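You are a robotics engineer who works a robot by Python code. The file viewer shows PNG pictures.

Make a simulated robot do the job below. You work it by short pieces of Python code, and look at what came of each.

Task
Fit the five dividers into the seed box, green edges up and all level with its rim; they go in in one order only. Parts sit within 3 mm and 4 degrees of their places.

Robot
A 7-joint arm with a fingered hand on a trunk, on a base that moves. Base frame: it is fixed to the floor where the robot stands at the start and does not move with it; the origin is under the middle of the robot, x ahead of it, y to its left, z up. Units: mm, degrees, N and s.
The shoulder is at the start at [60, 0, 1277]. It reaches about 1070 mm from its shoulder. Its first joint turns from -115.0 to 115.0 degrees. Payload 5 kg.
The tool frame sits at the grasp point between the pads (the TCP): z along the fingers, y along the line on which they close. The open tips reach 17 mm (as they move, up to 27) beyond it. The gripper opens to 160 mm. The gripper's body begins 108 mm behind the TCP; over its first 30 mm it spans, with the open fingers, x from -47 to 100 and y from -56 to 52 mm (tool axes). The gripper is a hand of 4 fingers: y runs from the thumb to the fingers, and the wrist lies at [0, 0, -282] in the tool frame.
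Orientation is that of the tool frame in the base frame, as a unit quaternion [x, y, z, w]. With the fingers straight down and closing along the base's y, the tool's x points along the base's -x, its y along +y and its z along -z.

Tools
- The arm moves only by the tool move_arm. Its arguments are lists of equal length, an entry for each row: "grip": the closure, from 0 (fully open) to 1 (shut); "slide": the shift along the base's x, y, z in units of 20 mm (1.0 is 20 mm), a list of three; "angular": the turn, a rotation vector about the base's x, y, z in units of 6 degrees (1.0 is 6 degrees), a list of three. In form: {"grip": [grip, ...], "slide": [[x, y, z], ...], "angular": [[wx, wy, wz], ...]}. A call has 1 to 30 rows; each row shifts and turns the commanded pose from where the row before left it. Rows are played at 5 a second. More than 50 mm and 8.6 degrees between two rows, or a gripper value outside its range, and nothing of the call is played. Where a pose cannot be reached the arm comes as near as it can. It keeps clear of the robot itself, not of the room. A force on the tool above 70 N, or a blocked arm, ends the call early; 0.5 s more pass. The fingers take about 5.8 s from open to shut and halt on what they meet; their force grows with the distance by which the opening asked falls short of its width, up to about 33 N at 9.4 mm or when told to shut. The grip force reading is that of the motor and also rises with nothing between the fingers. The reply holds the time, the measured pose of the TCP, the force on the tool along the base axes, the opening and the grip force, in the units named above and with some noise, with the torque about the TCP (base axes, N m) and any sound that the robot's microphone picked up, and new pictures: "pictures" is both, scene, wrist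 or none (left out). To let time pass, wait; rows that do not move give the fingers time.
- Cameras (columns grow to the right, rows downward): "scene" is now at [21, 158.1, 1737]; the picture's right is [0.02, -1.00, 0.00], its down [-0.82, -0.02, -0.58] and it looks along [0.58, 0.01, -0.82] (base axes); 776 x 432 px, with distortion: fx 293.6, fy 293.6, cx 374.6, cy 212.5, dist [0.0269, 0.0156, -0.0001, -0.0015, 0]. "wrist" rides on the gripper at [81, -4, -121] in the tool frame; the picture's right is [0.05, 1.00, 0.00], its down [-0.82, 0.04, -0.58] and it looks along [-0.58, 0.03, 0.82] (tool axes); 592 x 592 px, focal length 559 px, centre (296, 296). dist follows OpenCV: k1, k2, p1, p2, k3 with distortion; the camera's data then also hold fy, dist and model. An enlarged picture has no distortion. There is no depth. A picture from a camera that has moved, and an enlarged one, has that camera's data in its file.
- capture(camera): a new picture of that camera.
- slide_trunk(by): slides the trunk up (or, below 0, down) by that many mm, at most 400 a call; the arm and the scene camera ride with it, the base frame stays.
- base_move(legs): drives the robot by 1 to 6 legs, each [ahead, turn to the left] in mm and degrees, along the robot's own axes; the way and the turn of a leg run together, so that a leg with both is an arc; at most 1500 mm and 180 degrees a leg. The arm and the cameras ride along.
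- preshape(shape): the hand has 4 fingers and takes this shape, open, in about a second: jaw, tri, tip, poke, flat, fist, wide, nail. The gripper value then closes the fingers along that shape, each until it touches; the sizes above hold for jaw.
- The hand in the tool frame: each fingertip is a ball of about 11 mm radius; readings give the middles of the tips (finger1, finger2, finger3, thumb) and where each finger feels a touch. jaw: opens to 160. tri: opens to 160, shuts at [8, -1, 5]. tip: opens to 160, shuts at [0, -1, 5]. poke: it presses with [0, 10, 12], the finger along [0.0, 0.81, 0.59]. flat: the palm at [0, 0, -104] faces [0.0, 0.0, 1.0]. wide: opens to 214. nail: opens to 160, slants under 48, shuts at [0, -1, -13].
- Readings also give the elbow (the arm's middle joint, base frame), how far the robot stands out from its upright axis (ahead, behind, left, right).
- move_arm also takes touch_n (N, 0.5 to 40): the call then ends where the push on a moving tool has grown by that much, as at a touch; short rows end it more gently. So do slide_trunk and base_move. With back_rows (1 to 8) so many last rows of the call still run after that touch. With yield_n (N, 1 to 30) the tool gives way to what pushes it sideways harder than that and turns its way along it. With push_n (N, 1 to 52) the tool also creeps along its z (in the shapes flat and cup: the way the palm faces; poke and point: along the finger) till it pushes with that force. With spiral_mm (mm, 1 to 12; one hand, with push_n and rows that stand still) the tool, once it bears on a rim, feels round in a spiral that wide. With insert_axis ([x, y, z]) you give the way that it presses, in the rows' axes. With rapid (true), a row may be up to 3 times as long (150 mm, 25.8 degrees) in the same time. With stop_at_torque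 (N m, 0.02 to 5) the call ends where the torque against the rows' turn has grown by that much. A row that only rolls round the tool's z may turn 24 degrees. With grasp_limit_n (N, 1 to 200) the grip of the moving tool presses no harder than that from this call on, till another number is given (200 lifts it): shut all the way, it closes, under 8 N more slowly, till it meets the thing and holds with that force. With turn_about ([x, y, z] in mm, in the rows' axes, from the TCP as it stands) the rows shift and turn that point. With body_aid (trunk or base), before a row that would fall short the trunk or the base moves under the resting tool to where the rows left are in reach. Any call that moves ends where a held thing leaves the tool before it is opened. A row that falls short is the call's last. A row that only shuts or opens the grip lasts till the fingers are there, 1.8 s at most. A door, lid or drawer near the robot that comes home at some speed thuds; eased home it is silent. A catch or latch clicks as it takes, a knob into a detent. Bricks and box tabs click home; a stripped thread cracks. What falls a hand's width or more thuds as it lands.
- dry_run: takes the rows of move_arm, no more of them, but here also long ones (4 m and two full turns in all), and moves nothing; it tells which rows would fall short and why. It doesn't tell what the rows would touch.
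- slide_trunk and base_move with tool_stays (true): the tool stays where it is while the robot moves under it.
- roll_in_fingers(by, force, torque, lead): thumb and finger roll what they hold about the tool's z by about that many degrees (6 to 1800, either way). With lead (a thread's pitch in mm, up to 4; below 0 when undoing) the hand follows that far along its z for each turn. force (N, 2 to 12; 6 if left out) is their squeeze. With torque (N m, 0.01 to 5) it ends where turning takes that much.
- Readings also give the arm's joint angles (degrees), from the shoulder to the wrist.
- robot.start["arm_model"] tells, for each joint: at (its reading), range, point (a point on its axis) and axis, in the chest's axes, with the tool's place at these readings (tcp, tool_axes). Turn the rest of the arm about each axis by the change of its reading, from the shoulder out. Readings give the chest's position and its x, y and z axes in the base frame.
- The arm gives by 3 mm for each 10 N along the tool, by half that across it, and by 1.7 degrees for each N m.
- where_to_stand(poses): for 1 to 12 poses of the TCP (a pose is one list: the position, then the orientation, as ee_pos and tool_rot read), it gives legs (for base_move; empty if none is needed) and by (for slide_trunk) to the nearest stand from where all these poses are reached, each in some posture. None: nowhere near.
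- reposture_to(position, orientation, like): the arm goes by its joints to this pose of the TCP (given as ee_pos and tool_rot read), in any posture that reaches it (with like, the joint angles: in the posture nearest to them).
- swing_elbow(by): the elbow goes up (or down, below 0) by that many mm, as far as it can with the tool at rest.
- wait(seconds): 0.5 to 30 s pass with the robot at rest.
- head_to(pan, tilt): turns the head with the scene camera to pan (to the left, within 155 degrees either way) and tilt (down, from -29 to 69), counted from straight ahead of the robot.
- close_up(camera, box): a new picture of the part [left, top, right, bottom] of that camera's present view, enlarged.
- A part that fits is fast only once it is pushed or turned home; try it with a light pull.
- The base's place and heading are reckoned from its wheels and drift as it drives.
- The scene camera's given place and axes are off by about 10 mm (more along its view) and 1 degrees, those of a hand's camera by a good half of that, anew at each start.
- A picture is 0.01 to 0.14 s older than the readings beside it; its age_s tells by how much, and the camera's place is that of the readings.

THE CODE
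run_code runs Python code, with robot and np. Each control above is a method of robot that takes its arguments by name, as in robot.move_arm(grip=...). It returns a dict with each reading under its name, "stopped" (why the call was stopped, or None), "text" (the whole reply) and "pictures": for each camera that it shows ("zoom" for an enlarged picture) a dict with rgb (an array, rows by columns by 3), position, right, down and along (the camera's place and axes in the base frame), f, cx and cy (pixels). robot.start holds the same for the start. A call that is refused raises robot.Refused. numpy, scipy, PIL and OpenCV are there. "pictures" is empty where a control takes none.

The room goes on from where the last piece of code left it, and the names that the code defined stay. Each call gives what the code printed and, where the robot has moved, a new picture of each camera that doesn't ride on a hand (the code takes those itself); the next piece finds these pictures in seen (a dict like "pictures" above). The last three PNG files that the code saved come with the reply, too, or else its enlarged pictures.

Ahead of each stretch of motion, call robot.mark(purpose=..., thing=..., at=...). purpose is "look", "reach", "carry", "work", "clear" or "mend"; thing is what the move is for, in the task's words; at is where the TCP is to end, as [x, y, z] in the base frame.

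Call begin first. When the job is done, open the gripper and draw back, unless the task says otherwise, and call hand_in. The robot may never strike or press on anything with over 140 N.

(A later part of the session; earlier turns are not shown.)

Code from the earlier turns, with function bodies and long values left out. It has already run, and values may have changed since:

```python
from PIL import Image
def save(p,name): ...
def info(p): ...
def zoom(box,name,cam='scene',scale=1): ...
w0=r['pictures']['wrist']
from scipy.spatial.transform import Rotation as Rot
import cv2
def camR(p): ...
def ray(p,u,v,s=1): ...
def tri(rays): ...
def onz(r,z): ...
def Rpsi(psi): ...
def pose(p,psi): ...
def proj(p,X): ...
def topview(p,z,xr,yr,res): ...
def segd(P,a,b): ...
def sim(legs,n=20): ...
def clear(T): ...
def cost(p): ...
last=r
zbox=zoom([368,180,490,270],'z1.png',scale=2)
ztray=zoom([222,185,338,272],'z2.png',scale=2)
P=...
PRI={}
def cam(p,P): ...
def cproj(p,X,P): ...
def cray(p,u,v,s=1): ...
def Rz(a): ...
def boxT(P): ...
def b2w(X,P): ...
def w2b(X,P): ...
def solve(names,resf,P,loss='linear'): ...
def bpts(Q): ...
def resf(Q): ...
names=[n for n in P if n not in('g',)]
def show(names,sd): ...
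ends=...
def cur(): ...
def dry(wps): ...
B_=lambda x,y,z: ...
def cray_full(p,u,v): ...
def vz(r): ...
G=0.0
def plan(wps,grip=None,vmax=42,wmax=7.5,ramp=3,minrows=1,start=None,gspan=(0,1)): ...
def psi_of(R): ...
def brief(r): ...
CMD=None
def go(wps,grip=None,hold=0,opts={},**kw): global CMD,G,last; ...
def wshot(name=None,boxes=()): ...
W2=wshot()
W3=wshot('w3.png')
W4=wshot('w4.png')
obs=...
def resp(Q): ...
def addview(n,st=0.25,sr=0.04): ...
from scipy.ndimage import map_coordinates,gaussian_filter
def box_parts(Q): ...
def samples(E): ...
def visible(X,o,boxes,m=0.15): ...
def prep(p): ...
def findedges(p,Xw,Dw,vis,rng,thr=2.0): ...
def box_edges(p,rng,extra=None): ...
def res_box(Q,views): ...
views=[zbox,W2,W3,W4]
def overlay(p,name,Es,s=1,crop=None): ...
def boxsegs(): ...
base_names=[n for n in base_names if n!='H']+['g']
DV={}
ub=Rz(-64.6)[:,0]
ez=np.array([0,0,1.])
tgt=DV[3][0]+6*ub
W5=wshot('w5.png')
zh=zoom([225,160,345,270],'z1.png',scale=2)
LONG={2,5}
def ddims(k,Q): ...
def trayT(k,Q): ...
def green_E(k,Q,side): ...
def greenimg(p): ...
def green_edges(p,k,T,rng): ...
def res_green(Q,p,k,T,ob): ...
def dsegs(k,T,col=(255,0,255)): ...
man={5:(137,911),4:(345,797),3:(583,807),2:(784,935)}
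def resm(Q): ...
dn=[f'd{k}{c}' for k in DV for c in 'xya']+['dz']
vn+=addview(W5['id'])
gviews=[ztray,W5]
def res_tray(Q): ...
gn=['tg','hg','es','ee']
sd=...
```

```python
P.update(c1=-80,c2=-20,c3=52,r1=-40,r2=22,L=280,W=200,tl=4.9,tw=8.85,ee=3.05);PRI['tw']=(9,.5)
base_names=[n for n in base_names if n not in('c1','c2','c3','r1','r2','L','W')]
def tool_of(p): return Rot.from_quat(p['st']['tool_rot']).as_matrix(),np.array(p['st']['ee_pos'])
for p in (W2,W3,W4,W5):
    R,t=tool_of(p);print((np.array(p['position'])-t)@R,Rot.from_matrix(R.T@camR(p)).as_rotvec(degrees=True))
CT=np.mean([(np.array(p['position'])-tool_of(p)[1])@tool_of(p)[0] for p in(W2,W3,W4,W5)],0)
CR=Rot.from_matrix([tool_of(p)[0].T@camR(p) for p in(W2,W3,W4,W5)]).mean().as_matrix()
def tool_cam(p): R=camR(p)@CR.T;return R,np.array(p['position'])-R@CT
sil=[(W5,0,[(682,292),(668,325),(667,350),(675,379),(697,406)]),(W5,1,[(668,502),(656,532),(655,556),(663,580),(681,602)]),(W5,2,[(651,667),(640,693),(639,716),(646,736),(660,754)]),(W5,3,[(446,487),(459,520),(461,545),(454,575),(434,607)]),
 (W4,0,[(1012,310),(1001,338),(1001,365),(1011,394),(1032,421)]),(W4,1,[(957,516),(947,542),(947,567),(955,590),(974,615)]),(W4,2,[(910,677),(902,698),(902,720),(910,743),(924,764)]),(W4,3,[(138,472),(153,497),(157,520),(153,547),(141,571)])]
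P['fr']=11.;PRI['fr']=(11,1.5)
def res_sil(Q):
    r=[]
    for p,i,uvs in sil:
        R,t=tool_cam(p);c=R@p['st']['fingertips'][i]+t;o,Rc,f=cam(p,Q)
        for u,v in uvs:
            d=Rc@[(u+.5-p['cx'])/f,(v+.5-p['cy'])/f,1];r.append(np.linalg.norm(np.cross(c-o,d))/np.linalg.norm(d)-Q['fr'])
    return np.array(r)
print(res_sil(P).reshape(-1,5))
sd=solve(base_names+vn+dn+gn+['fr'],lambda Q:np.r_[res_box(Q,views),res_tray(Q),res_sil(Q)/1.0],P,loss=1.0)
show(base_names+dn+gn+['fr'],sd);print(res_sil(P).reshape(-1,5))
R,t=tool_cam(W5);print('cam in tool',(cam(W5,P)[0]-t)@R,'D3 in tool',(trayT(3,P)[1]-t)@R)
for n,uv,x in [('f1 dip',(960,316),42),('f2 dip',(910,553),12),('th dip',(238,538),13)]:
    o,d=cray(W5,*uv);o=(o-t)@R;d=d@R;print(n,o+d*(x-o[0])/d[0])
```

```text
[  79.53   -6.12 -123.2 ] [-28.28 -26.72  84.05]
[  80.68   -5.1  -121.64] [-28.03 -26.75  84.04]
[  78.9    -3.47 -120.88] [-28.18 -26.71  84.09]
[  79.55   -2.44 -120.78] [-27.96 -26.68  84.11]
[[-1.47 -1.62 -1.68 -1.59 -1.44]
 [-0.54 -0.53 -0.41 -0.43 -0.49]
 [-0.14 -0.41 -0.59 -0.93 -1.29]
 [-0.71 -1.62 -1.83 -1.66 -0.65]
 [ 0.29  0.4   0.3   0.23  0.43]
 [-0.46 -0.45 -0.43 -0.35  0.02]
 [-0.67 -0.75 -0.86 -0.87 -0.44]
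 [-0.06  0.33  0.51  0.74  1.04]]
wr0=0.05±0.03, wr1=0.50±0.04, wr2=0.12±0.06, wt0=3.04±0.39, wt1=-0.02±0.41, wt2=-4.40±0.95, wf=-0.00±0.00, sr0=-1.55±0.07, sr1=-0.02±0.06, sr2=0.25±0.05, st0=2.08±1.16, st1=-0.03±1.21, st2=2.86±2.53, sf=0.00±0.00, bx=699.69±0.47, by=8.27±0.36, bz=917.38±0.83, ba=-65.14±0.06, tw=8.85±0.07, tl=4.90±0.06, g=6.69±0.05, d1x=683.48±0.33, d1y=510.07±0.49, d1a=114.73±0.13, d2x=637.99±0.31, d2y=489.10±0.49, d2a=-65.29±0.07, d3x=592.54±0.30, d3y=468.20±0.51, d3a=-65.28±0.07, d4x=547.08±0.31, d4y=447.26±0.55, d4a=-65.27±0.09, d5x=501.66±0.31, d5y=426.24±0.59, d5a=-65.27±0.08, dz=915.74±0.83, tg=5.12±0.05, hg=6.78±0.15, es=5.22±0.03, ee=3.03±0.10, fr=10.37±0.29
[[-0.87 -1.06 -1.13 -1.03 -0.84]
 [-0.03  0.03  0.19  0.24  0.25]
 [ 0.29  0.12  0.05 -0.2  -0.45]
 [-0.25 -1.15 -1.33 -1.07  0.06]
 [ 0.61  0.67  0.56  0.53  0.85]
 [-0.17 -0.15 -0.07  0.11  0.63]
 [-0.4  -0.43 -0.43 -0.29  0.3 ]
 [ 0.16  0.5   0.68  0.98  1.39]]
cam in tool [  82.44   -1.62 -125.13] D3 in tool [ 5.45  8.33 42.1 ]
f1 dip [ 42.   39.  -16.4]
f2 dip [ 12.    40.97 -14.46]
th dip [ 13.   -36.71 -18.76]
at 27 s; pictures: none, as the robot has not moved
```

```python
w0['st']=robot.start
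CT=np.array([80.7,-4.3,-121.0]);CR=Rot.from_matrix([tool_of(p)[0].T@camR(p) for p in(w0,W2,W3,W4,W5)]).mean().as_matrix()
sd=solve(base_names+vn+dn+gn+['fr'],lambda Q:np.r_[res_box(Q,views),res_tray(Q),res_sil(Q)/1.5],P,loss=1.0)
show(base_names+dn+gn+['fr'],sd)
def true_tool():
    ps=[robot.capture(camera='wrist')['pictures']['wrist'] for i in range(2)]
    R,t=tool_cam(ps[-1]);return t,Rot.from_matrix(R)
OFF=[np.zeros(3),Rot.identity()]
def sync():
    global CMD
    t,R=true_tool()
    if CMD is None: CMD=cur()
    OFF[0]=CMD[0]-t;OFF[1]=CMD[1]*R.inv();print('true',t,psi_of(R),'cmd-true',OFF[0],OFF[1].as_rotvec(degrees=True));return t,R
def got(wps,**kw): return go([(np.array(p)+OFF[0],OFF[1]*R) for p,R in wps],**kw)
sync()
TAU=-4;PINCH=np.array([0,-0.5,4.0])
def grasp_pose(k,du,depth=10):
    R,t=trayT(k,P);psi=P[f'd{k}a']-(180 if k==1 else 0)
    Rg=Rpsi(psi)*Rot.from_euler('x',TAU,degrees=True)
    return t+du*Rz(psi)[:,0]-depth*ez-Rg.apply(PINCH),Rg
gp,gR=grasp_pose(3,6);print(gp)
robot.mark(purpose="reach",thing="first divider (short, both slots up)",at=gp.tolist())
got([(gp+26*ez,gR),(gp,gR)],grip=1-14/160,vmax=14,wmax=2.5,ramp=1,gspan=(0,0.4),opts=dict(touch_n=8))
sync()
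W6=wshot('w.png')
R,t=tool_cam(W6);print('D3 in tool',(trayT(3,P)[1]-t)@R)
overlay(W6,'w.png',[dsegs(k,trayT(k,P)) for k in (3,)])
```

```text
wr0=0.06±0.03, wr1=0.51±0.05, wr2=0.09±0.07, wt0=2.93±0.47, wt1=1.04±0.54, wt2=-5.22±1.11, wf=-0.00±0.00, sr0=-1.55±0.07, sr1=-0.03±0.06, sr2=0.23±0.06, st0=2.53±1.26, st1=-0.88±1.26, st2=1.99±2.59, sf=0.00±0.00, bx=699.97±0.49, by=8.08±0.42, bz=918.77±1.04, ba=-65.12±0.07, tw=8.82±0.07, tl=4.92±0.06, g=6.69±0.05, d1x=683.57±0.38, d1y=509.81±0.53, d1a=114.76±0.13, d2x=638.10±0.36, d2y=488.82±0.54, d2a=-65.26±0.08, d3x=592.67±0.35, d3y=467.90±0.58, d3a=-65.25±0.08, d4x=547.22±0.35, d4y=446.94±0.62, d4a=-65.25±0.09, d5x=501.81±0.35, d5y=425.91±0.67, d5a=-65.24±0.08, dz=917.08±1.05, tg=5.12±0.05, hg=6.78±0.15, es=5.21±0.03, ee=3.04±0.11, fr=10.22±0.36
true [587.81 459.02 958.5 ] [-64.59  -0.05  -0.3 ] cmd-true [-0.4   0.73 -0.5 ] [ 0.3   0.05 -0.01]
[595.38 462.54 911.1 ]
t 29.1 pos [595.8, 463.6, 910.8] ypr [-64.94  -3.49   1.86] F [-0.1, 0.0, -0.5] T [0.01, 0.0, 0.0] w 14.3 gf 0.0 stop None
  fingertips: [[30.0, 17.9, 6.8], [-0.3, 18.8, 7.1], [-30.0, 17.6, 7.3], [0.0, -19.5, 4.8]] | joint angles: [-51.1, 53.4, 3.8, 88.2, -19.6, 41.3, 32.6] | joints allow a turn about the tool's z of: [200.0, -230.0]
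true [596.95 462.59 911.71] [-64.99  -3.41   1.87] cmd-true [-1.97  0.68 -1.11] [ 0.12 -0.16 -0.22]
D3 in tool [ 6.65 -1.28 -5.44]
at 29 s; pictures: scene, w.png
```

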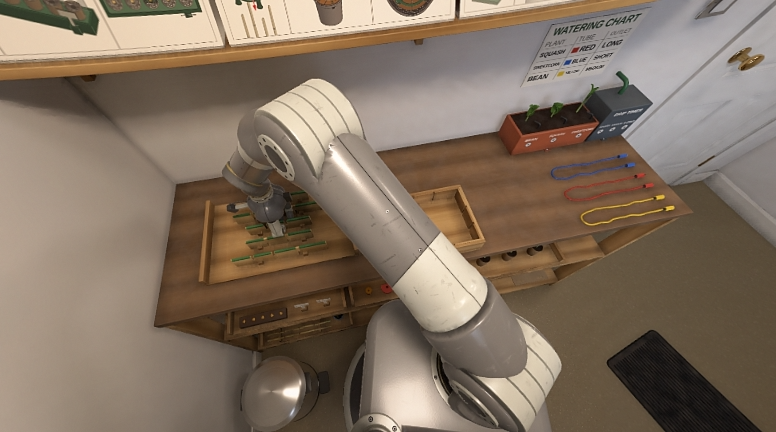

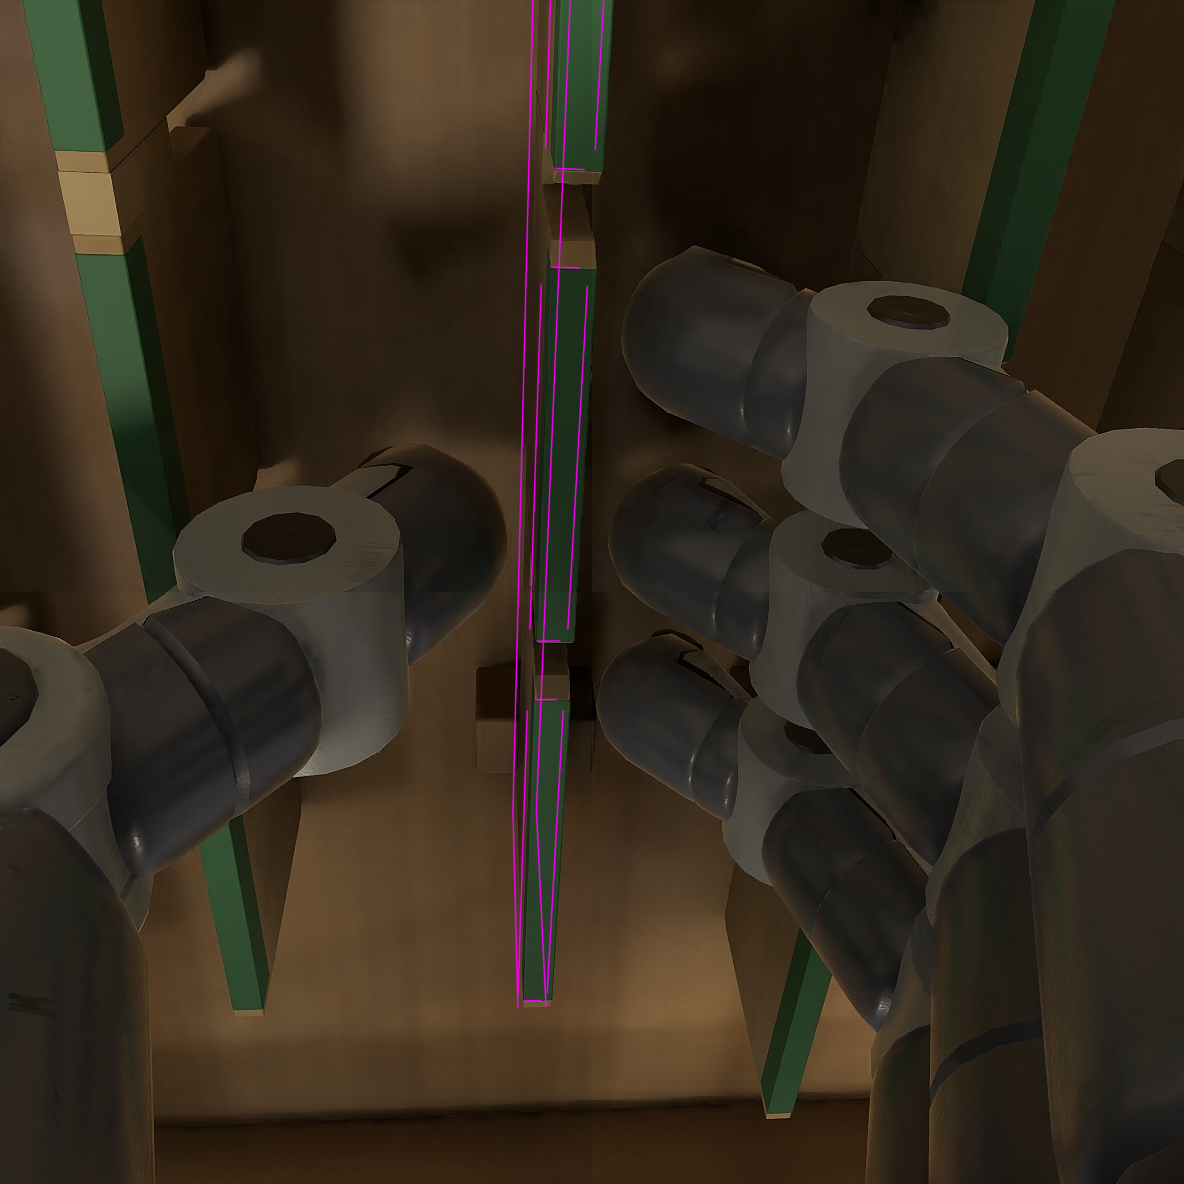

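```python
def grip_to(g,n=1,**o):
    global last,G
    last=robot.move_arm(grip=[g]*n,slide=[[0,0,0]]*n,angular=[[0,0,0]]*n,**o);G=g;brief(last);return last
grip_to(1.0,2,grasp_limit_n=22)
W7=wshot('w.png');sync()
```

```text
t 30.3 pos [595.7, 463.4, 911.1] ypr [-64.94  -3.49   1.86] F [0.4, -0.1, 0.1] T [0.01, -0.02, -0.04] w 1.1 gf 22.5 stop None
  mean force: [0.03, 0.03, 0.29] | fingertips: [[30.9, 11.0, 6.2], [-0.7, 10.4, 6.5], [-30.4, 9.9, 6.0], [0.8, -11.9, 4.3]] | touch: [[30.3, 2.1, 5.5], [0.0, 2.4, 5.5], [-29.9, 1.6, 5.2], [-0.1, -3.8, 3.3]] | joint angles: [-51.1, 53.4, 3.8, 88.2, -19.6, 41.2, 32.7] | joints allow a turn about the tool's z of: [200.0, -230.0]
true [596.94 462.41 911.9 ] [-65.03  -3.43   1.89] cmd-true [-1.97  0.87 -1.3 ] [ 0.09 -0.15 -0.18]
at 30 s; pictures: scene, w.png
```

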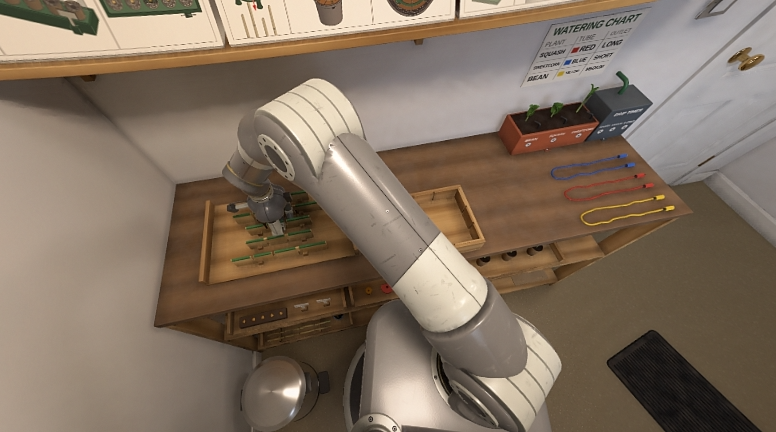

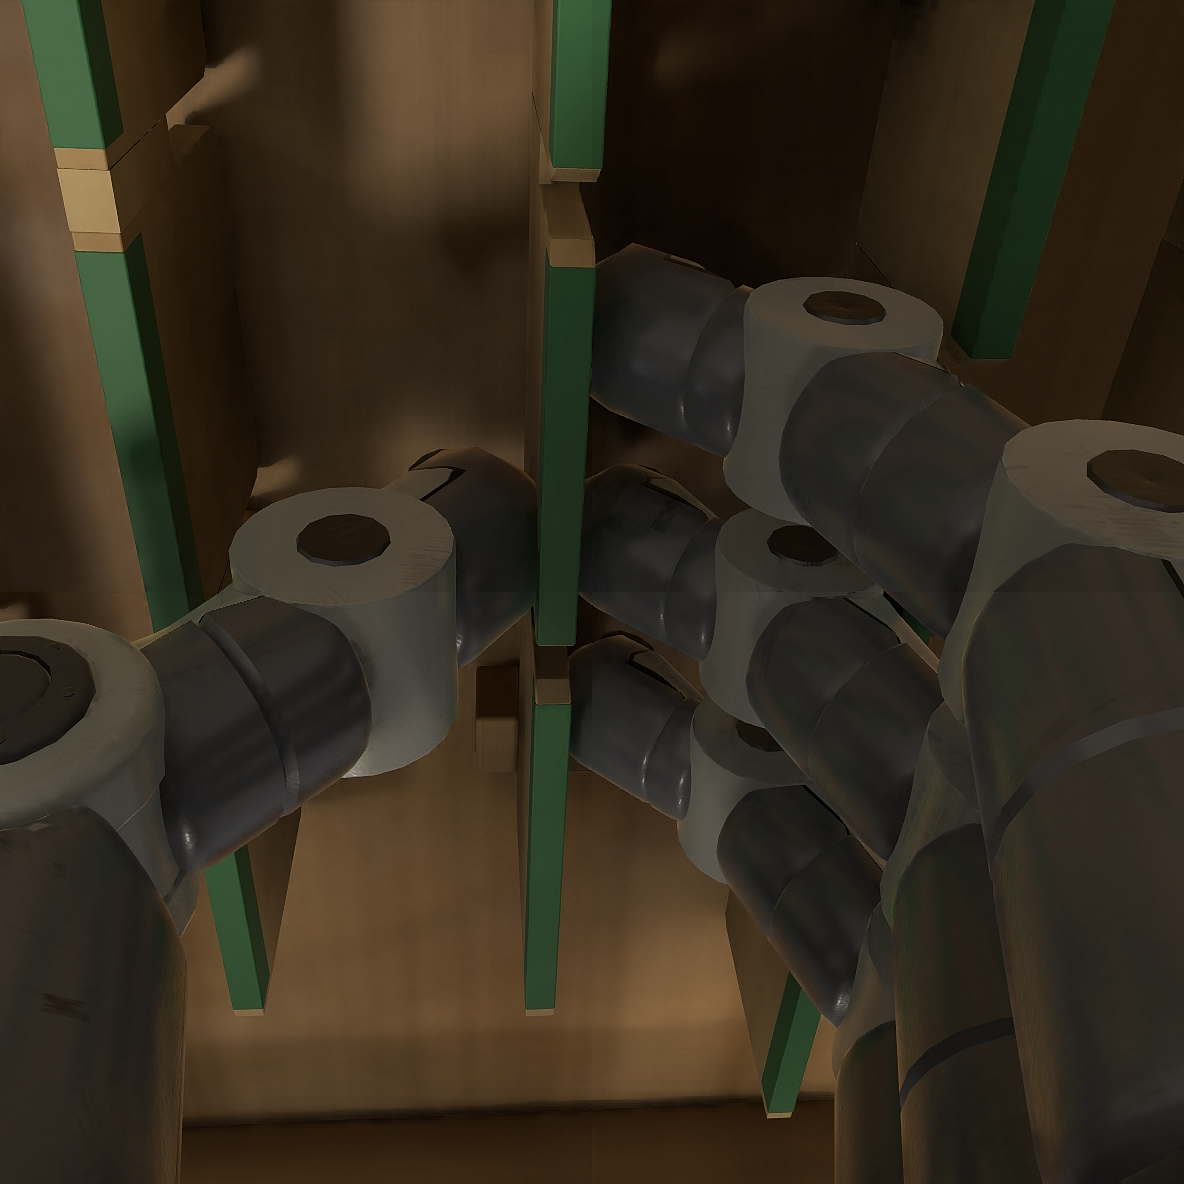

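```python
def slotT(k,Q,h=0):
    R,t=boxT(Q);x,y,a={3:(Q['c3'],0,90),1:(Q['c1'],0,90),4:(Q['c2'],0,90),5:(0,Q['r1'],0),2:(0,Q['r2'],0)}[k]
    return R@Rz(a),R@[x,y,h]+t
def inhand_nominal(k,gp,gR):
    R,t=trayT(k,P);M=gR.as_matrix();return M.T@R,M.T@(t-gp)
def tool_for(T,IH):
    R=T[0]@IH[0].T;return T[1]-R@IH[1],Rot.from_matrix(R)
IH=inhand_nominal(3,gp,gR)
hp,hR=tool_for(slotT(3,P,58),IH);print(hp,psi_of(hR))
t,R=true_tool()
robot.mark(purpose="carry",thing="first divider (short, both slots up)",at=(hp-58*ez).tolist())
from scipy.spatial.transform import Slerp
def mixR(A,B,f): return Slerp([0,1],Rot.concatenate([A,B]))(f)
got([(t+25*ez,R)],vmax=10,ramp=1)
got([(t+62*ez,R),(t+(hp-t)*[.12,.12,0]+88*ez,mixR(R,hR,.08)),(t+(hp-t)*[.9,.9,0]+85*ez,mixR(R,hR,.95)),(hp,hR)],vmax=36,wmax=6.5,hold=2)
sync()
W8=wshot('w.png')
Z8=zoom([372,172,492,268],'z1.png',scale=2);Z8['k']='s'
```

```text
[727.2  -36.37 970.79] [24.83  1.68  3.63]
t 31.5 pos [593.1, 462.8, 936.3] ypr [-64.94  -3.49   1.86] F [1.2, 0.4, -0.6] T [0.02, 0.03, 0.0] w 0.3 gf 21.7 stop None
  fingertips: [[30.9, 11.0, 6.2], [-0.7, 10.4, 6.5], [-30.4, 9.9, 6.0], [0.3, -12.9, 4.6]] | touch: [[29.6, 2.5, 6.6], [0.2, 2.0, 5.3], [-29.2, 2.5, 5.5], [0.0, -2.8, 5.3]] | joint angles: [-51.2, 50.7, 4.0, 89.0, -19.9, 43.5, 31.8] | joints allow a turn about the tool's z of: [210.0, -230.0]
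t 36.1 pos [726.6, -37.5, 970.4] ypr [24.57  1.5   3.66] F [-1.0, 0.8, -0.8] T [-0.03, 0.0, 0.0] w 0.3 gf 22.2 stop None
  mean force: [0.03, -0.16, -0.52] | fingertips: [[30.9, 11.0, 6.2], [-0.7, 10.4, 6.5], [-30.4, 9.9, 6.0], [-0.2, -11.5, 4.2]] | touch: [[29.6, 2.6, 5.0], [0.4, 1.6, 5.1], [-29.8, 2.2, 4.6], [-0.1, -3.4, 5.9]] | joint angles: [29.6, 35.3, 29.1, 121.9, -34.7, 35.1, -98.0] | joints allow a turn about the tool's z of: [360.0, -90.0]
true [727.46 -36.84 970.05] [24.51  1.5   3.71] cmd-true [-2.23  1.34 -0.55] [0.02 0.02 0.15]
z1.png {'position': [222.4, 73.6, 1732.6], 'right': [0.2206, -0.9754, 0.0001], 'down': [-0.827, -0.1871, -0.5302], 'along': [0.5172, 0.1169, -0.8479], 'f': 1335.6, 'cx': 127.7, 'cy': 184.0, 'age_s': 0.09} (436, 776, 3)
at 36 s; pictures: scene, w.png, z1.png
```

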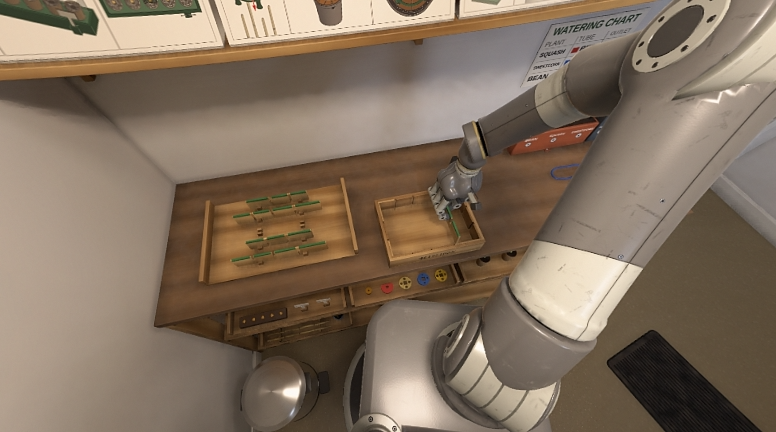

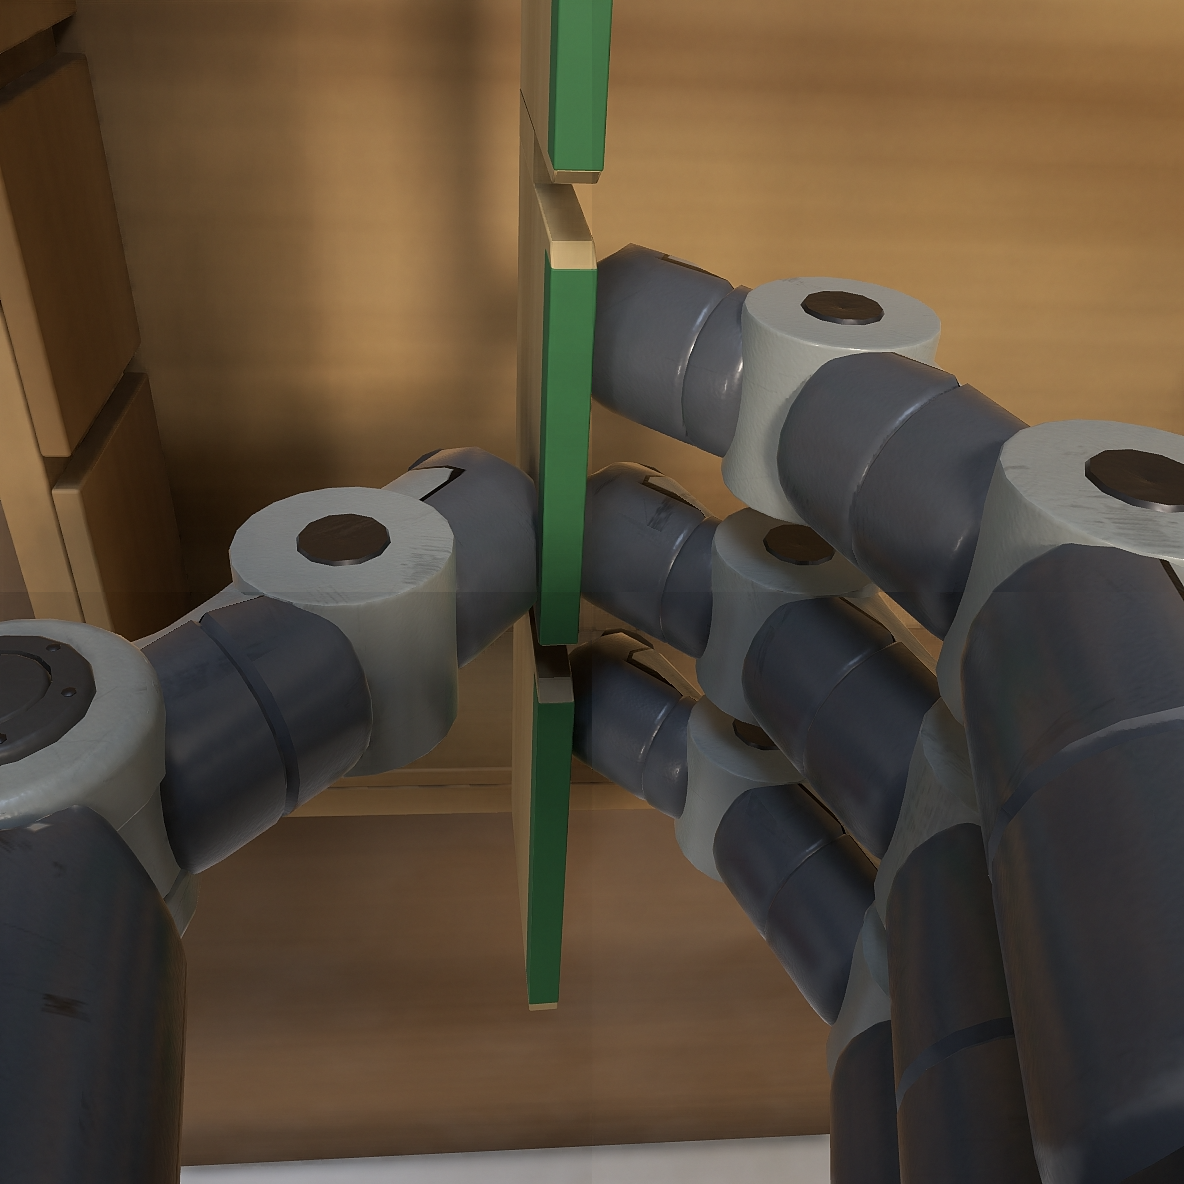

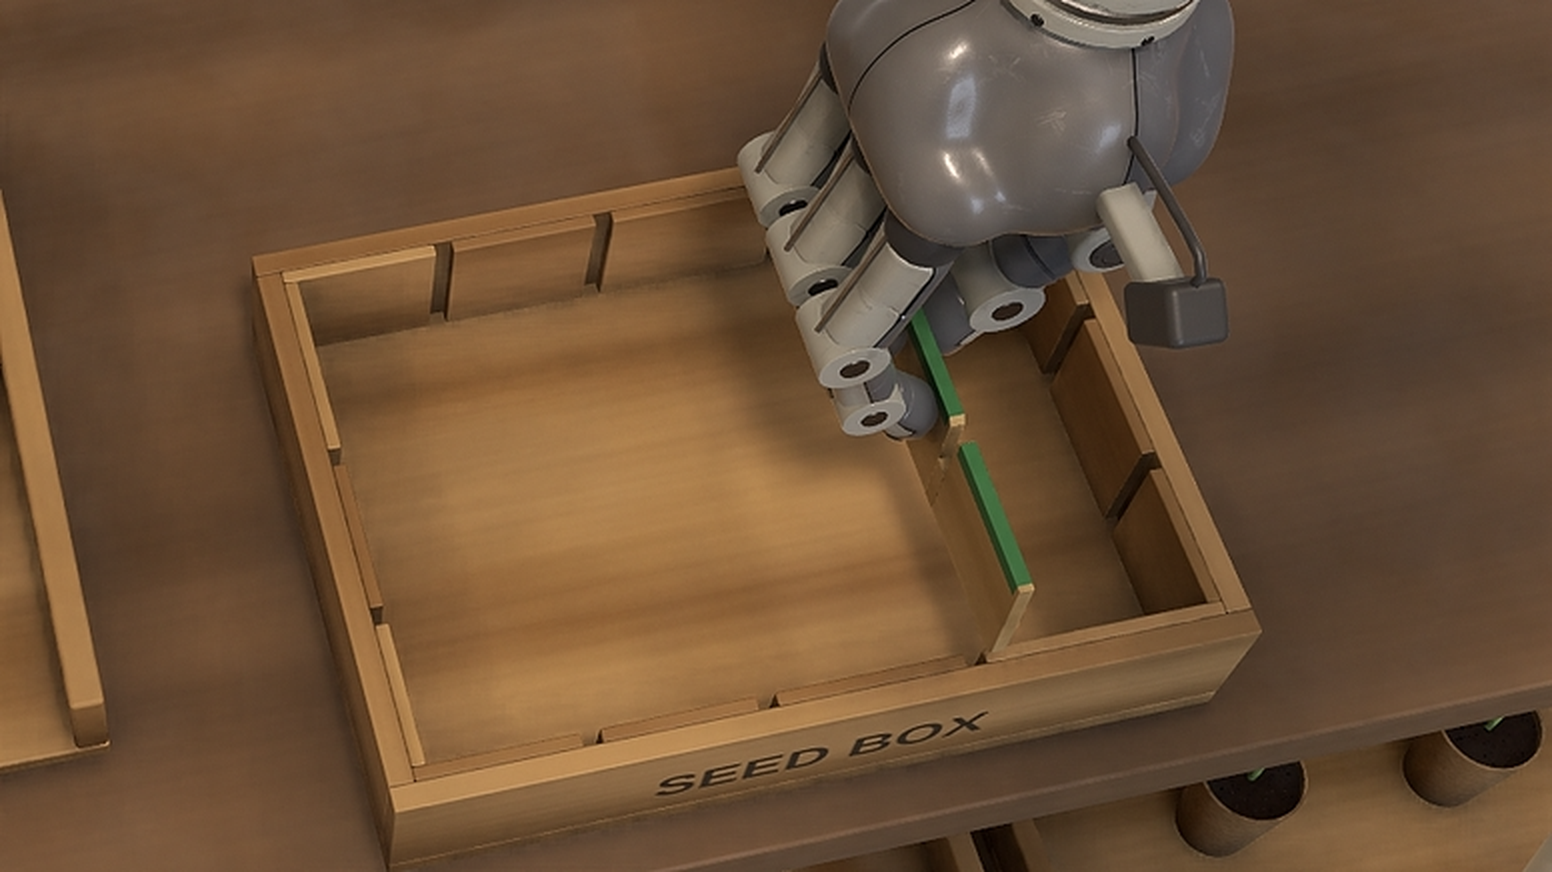

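```python
P.update(Hd=48.,ed=1.0)
def wood_E(k,Q,oy,ox):
    a,cs=ddims(k,Q);a-=Q['ed'];H=Q['Hd'];s=np.sign(oy)*2.5
    xs=[-a+5]+[c+q*7 for c in cs for q in(-1,1)]+[a-5]
    E=[((xs[i],s,-H),(xs[i+1],s,-H),10) for i in range(0,len(xs),2)]
    for e in(-1,1):
        y=-s if ox*e>a else s
        E.append(((e*a,y,-2),(e*a,y,-H+8),12))
    return E
def wood_edges(p,k,T,rng,occ=[]):
    R,t=T;o=(cam(p,P)[0]-t)@R;X,D=samples(wood_E(k,P,o[1],o[0]));Xw=X@R.T+t
    vis=np.full(len(X),abs(o[1])>4)
    if occ: vis&=visible(w2b(Xw,P),w2b(cam(p,P)[0],P),occ)
    return o,findedges(p,Xw,D@R.T,vis,rng,thr=1.5)
def res_wood(Q,p,k,T,ob):
    o,e=ob;R,t=T
    if len(e)==0: return np.zeros(0)
    X=samples(wood_E(k,Q,o[1],o[0]))[0][e[:,0].astype(int)]@R.T+t
    return ((cproj(p,X,Q)-e[:,1:3])*e[:,3:]).sum(1)
for rng in(4,2):
    ob=[(p,k,wood_edges(p,k,trayT(k,P),rng)) for p in(ztray,W5) for k in DV]
    nm=['Hd','ed']+[f'd{k}r' for k in DV];sd=solve(nm,lambda Q:np.concatenate([res_wood(Q,p,k,trayT(k,Q),o) for p,k,o in ob]),P,loss=1.0)
show(nm,sd)
def heldT(k,Q):
    R,t=slotT(k,Q);return R@Rot.from_rotvec([Q['h3'],Q['h4'],Q['h5']],degrees=True).as_matrix(),t+R@[Q['h0'],Q['h1'],Q['h2']]
def div_box(k,T):
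    a=ddims(k,P)[0];c=w2b(np.array([[x,y,z] for x in(-a,a) for y in(-3.2,3.2) for z in(-P['Hd']-1,1)])@T[0].T+T[1],P);return c.min(0),c.max(0)
PLACED=[];SID=[0]
def sshot(box,name):
    r=robot.close_up(camera='scene',box=box);z=r['pictures']['zoom'];z['k']='s';z['id']=f's{SID[0]}'
    if name: Image.fromarray(z['rgb']).resize((1552,872),Image.LANCZOS).save(name)
    return z
def fit_held(k,Wv,Zs,IH,rngs=(12,6,3)):
    R,t=tool_cam(Wv);Rs,ts=slotT(k,P)
    x0=np.r_[Rs.T@(R@IH[1]+t-ts),Rot.from_matrix(Rs.T@R@IH[0]).as_rotvec(degrees=True)];print('predicted',x0)
    hn=[f'h{i}' for i in range(6)];P.update(zip(hn,x0))
    for n,x in zip(hn,x0): PRI[n]=(x,3)
    nm=hn+addview(Wv['id'],0.8,0.15)+addview(Zs[0]['id'],0.5,0.03);vs=[Wv]+Zs
    for rng in rngs:
        T=heldT(k,P);ob=[]
        for p in vs:
            q=rng if p['k']=='w' else max(2,rng/2.5)
            p['occ']=[div_box(k,T)]+[div_box(j,slotT(j,P,-1)) for j in PLACED];box_edges(p,min(q,6) if p['k']=='w' else 2)
            ob.append((p,green_edges(p,k,T,q),wood_edges(p,k,T,q,box_parts(P)[0]+p['occ'][1:])))
        f=lambda Q:np.concatenate([res_box(Q,vs)]+[np.r_[res_green(Q,p,k,heldT(k,Q),g)*1.5,res_wood(Q,p,k,heldT(k,Q),w)] for p,g,w in ob])
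        sd=solve(nm,f,P,loss=max(1.0,rng/4))
    show(nm,sd);print([(len(p['be']),len(g[1]),len(w[1])) for p,g,w in ob],'med',np.median(abs(f(P))))
    return heldT(k,P)
SID[0]+=1;Z8['id']=f's{SID[0]}';Z9=sshot([425,222,485,262],None)
T=fit_held(3,W8,[Z8,Z9],IH)
overlay(W8,'w.png',[dsegs(3,T),boxsegs()]);overlay(Z9,'z1.png',[dsegs(3,T),boxsegs()],s=2)
```

```text
Hd=49.81±0.11, ed=1.17±0.07, d1r=0.04±0.11, d2r=0.00±0.09, d3r=-0.05±0.06, d4r=-0.08±0.07, d5r=-0.12±0.07
predicted [ 0.02 -0.5  57.23 -0.   -0.18 -0.33]
h0=-2.00±0.13, h1=-2.09±0.13, h2=58.57±0.23, h3=2.60±0.10, h4=-0.17±0.09, h5=-0.03±0.05, v9_0=-0.83±0.19, v9_1=-0.76±0.23, v9_2=0.50±0.21, v9_3=-0.16±0.07, v9_4=-0.11±0.06, v9_5=0.03±0.05, s1_0=-0.10±0.31, s1_1=-0.29±0.33, s1_2=0.23±0.30, s1_3=-0.01±0.02, s1_4=0.00±0.02, s1_5=0.02±0.02
[(42, 43, 29), (264, 41, 17), (75, 23, 10)] med 0.24506224984209396
at 36 s; pictures: w.png, z1.png
```

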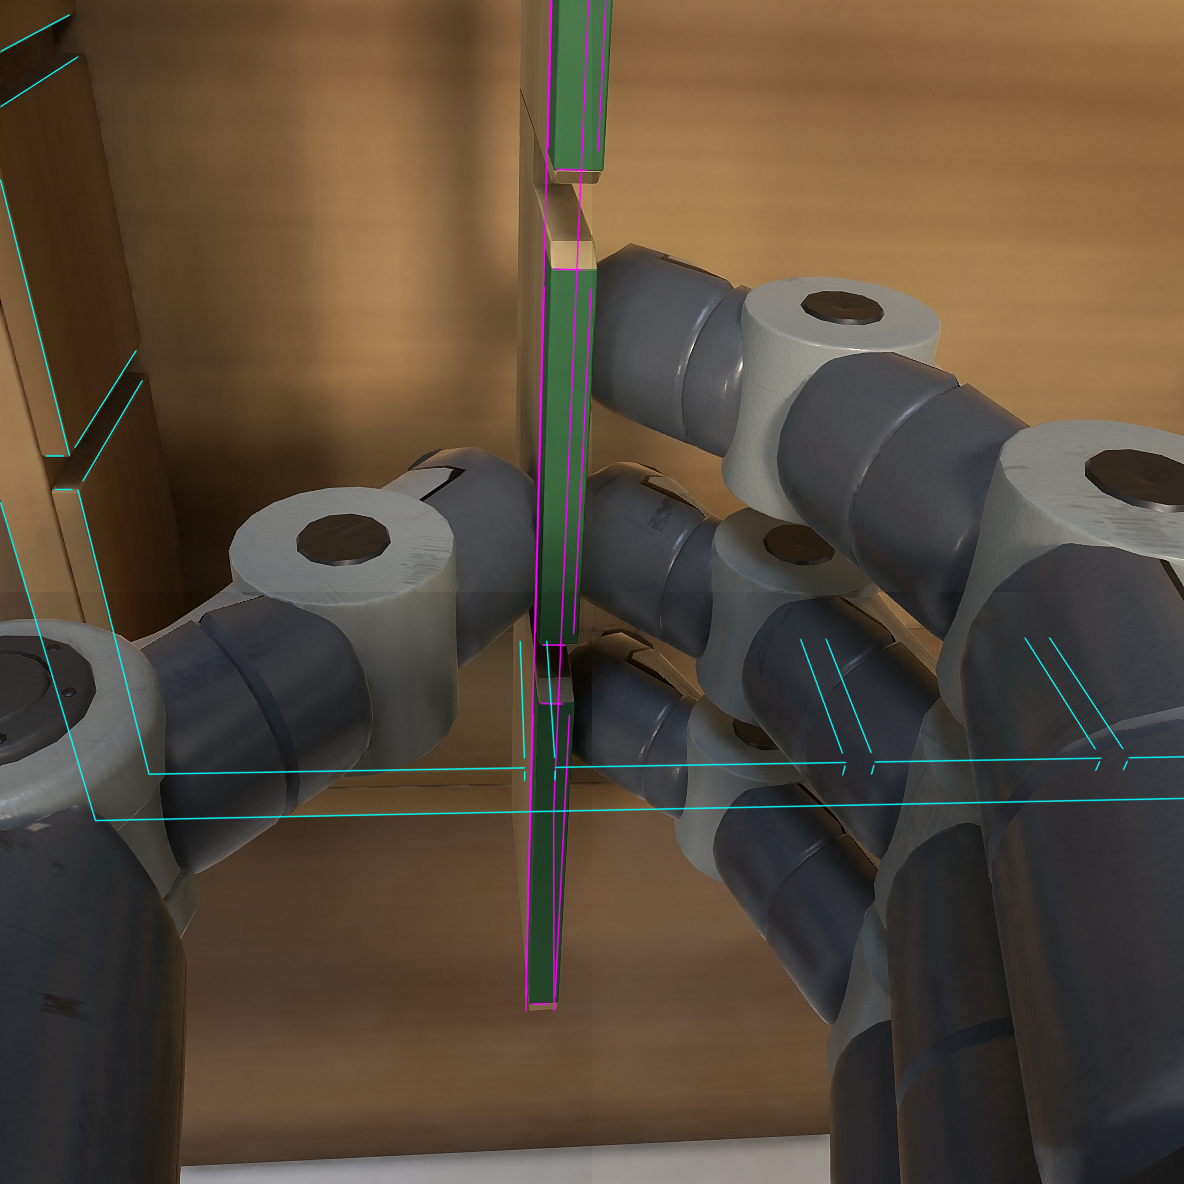

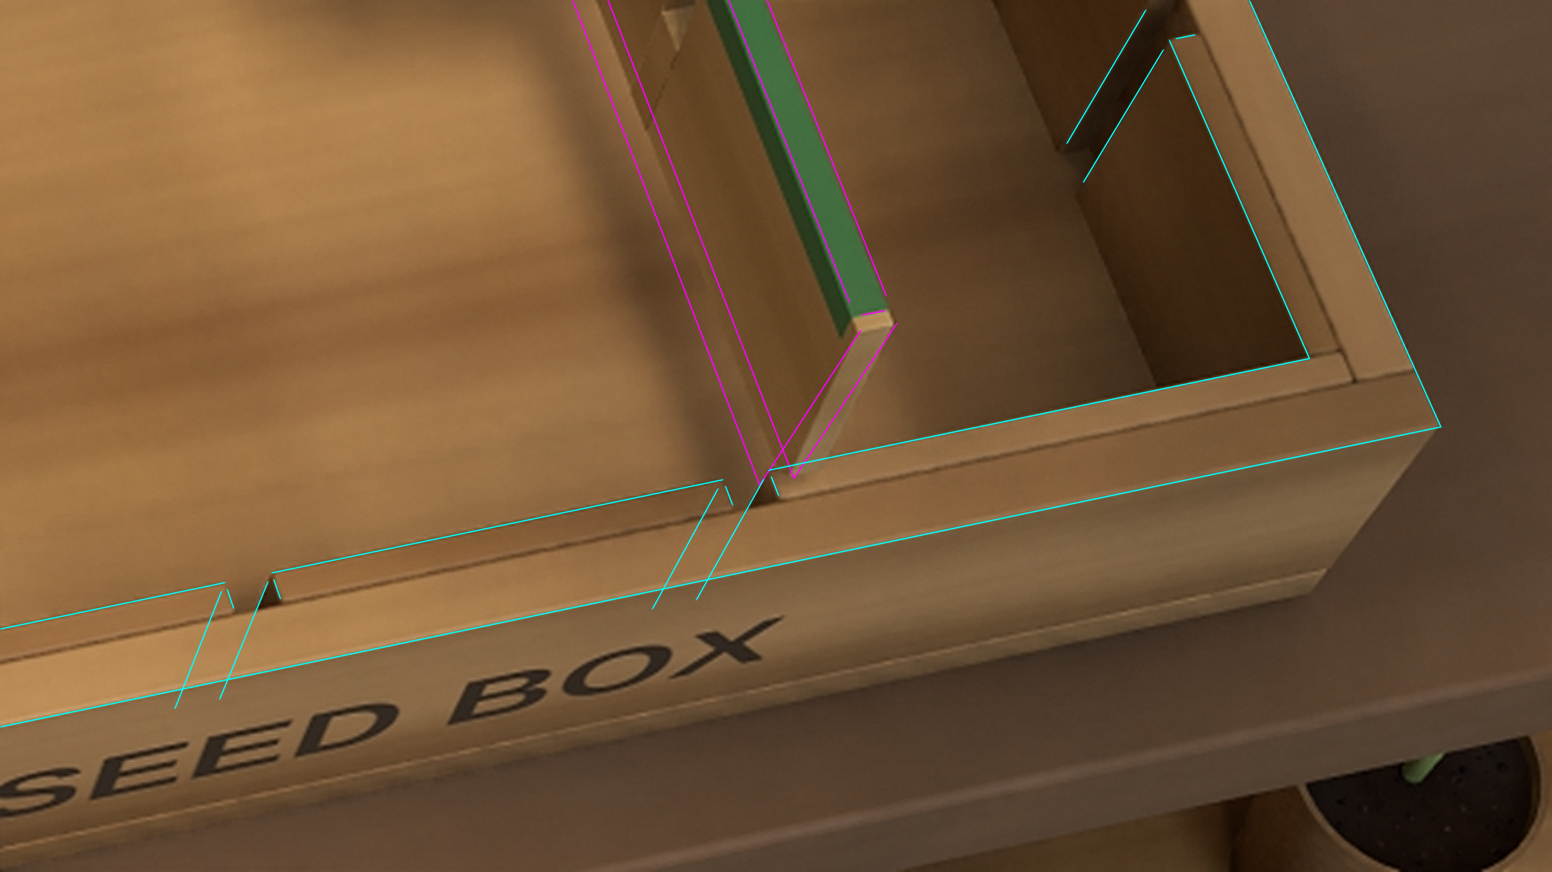

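```python
P['H']=50;P['Hd']=49.8
def dsegs(k,T,col=(255,0,255)):
    R,t=T;E=[e[:2] for e in green_E(k,P,0)];a=ddims(k,P)[0]-P['ed'];H=P['Hd']
    for s in(-2.5,2.5): E+=[((-a,s,0),(-a,s,-H)),((a,s,0),(a,s,-H)),((-a,s,-H),(a,s,-H))]
    return ([(R@np.array(a,float)+t,R@np.array(b,float)+t) for a,b in E],col)
def fit_held(k,Wv,Zs,IH,rngs=(12,6,3),roll=None,x0=None):
    R,t=tool_cam(Wv);Rs,ts=slotT(k,P)
    if x0 is None: x0=np.r_[Rs.T@(R@IH[1]+t-ts),Rot.from_matrix(Rs.T@R@IH[0]).as_rotvec(degrees=True)];print('predicted',x0)
    hn=[f'h{i}' for i in range(6)];P.update(zip(hn,x0))
    for n,x in zip(hn,x0): PRI[n]=(x,3)
    nm=hn+addview(Wv['id'],0.8,0.15)+addview(Zs[0]['id'],0.5,0.03);vs=[Wv]+Zs
    def step(rng,wood):
        T=heldT(k,P);ob=[]
        for p in vs:
            q=rng if p['k']=='w' else max(2,rng*p['f']/6000)
            p['occ']=[div_box(k,T)]+[div_box(j,slotT(j,P,-1)) for j in PLACED];box_edges(p,min(q,7) if p['k']=='w' else 2)
            ob.append((p,green_edges(p,k,T,q),wood_edges(p,k,T,q,box_parts(P)[0]+p['occ'][1:]) if wood else (0,np.zeros((0,5)))))
        f=lambda Q:np.concatenate([res_box(Q,vs)]+[np.r_[res_green(Q,p,k,heldT(k,Q),g)*1.5,res_wood(Q,p,k,heldT(k,Q),w)] for p,g,w in ob])
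        return solve([n for n in nm if wood or n!='h3'],f,P,loss=max(1.0,rng/4)),ob,f
    for rng in rngs: step(rng,False)
    if roll is None:
        sc=[];rs=np.arange(-7,7.01,.2)
        for r_ in rs:
            P['h3']=r_;Rr,tt=heldT(k,P);s=0
            for p in vs:
                o=(cam(p,P)[0]-tt)@Rr
                if abs(o[1])<3.5: continue
                X,D=samples(wood_E(k,P,o[1],o[0]));X=X[X[:,2]<-20];D=samples(wood_E(k,P,o[1],o[0]))[1][samples(wood_E(k,P,o[1],o[0]))[0][:,2]<-20]
                uv=cproj(p,X@Rr.T+tt,P);d=cproj(p,(X+D*.5)@Rr.T+tt,P)-uv;d/=np.linalg.norm(d,axis=1)[:,None];n=np.c_[-d[:,1],d[:,0]]
                S=lambda im,q:map_coordinates(im,[q[:,1],q[:,0]],order=1,mode='nearest')
                ok=(uv>3).all(1)&(uv<np.array(p['rgb'].shape[1::-1])-3).all(1)&(S(p['gr'],uv+3*n)<-.02)&(S(p['gr'],uv-3*n)<-.02)
                s+=np.minimum(abs(S(p['log'][...,0],uv+n)-S(p['log'][...,0],uv-n)),8)[ok].sum()
            sc.append(s)
        roll=rs[np.argmax(sc)];print('roll scan',roll,max(sc),np.median(sc))
    P['h3']=roll;PRI['h3']=(roll,3)
    for rng in(3,2): sd,ob,f=step(rng,True)
    show(nm,sd);print([(len(p['be']),len(g[1]),len(w[1])) for p,g,w in ob],'med',np.median(abs(f(P))))
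    T=heldT(k,P);a=ddims(k,P)[0]
    print('bottom corners off (along, across, height):',[(Rs.T@(T[0]@[s*a,0,-50]+T[1]-ts))-[s*a,0,0] for s in(-1,1)])
    return T
T=fit_held(3,W8,[Z8,Z9],IH)
overlay(W8,'w.png',[dsegs(3,T),boxsegs()]);overlay(Z9,'z1.png',[dsegs(3,T),boxsegs()],s=2)
```

```text
predicted [ 0.02 -0.5  57.23 -0.   -0.18 -0.33]
roll scan -2.399999999999996 447.85516 209.56897
h0=-2.09±0.12, h1=-1.61±0.12, h2=58.67±0.23, h3=-2.72±0.07, h4=-0.12±0.08, h5=-0.05±0.05, v9_0=-0.78±0.18, v9_1=-0.98±0.22, v9_2=0.61±0.22, v9_3=-0.14±0.06, v9_4=-0.09±0.05, v9_5=0.03±0.05, s1_0=-0.11±0.31, s1_1=-0.28±0.33, s1_2=0.21±0.30, s1_3=-0.01±0.02, s1_4=0.00±0.02, s1_5=0.02±0.02
[(44, 50, 29), (265, 41, 25), (76, 23, 23)] med 0.24778927058614936
bottom corners off (along, across, height): [array([-1.99, -3.91,  8.51]), array([-1.99, -4.06,  8.94])]
at 36 s; pictures: w.png, z1.png
```

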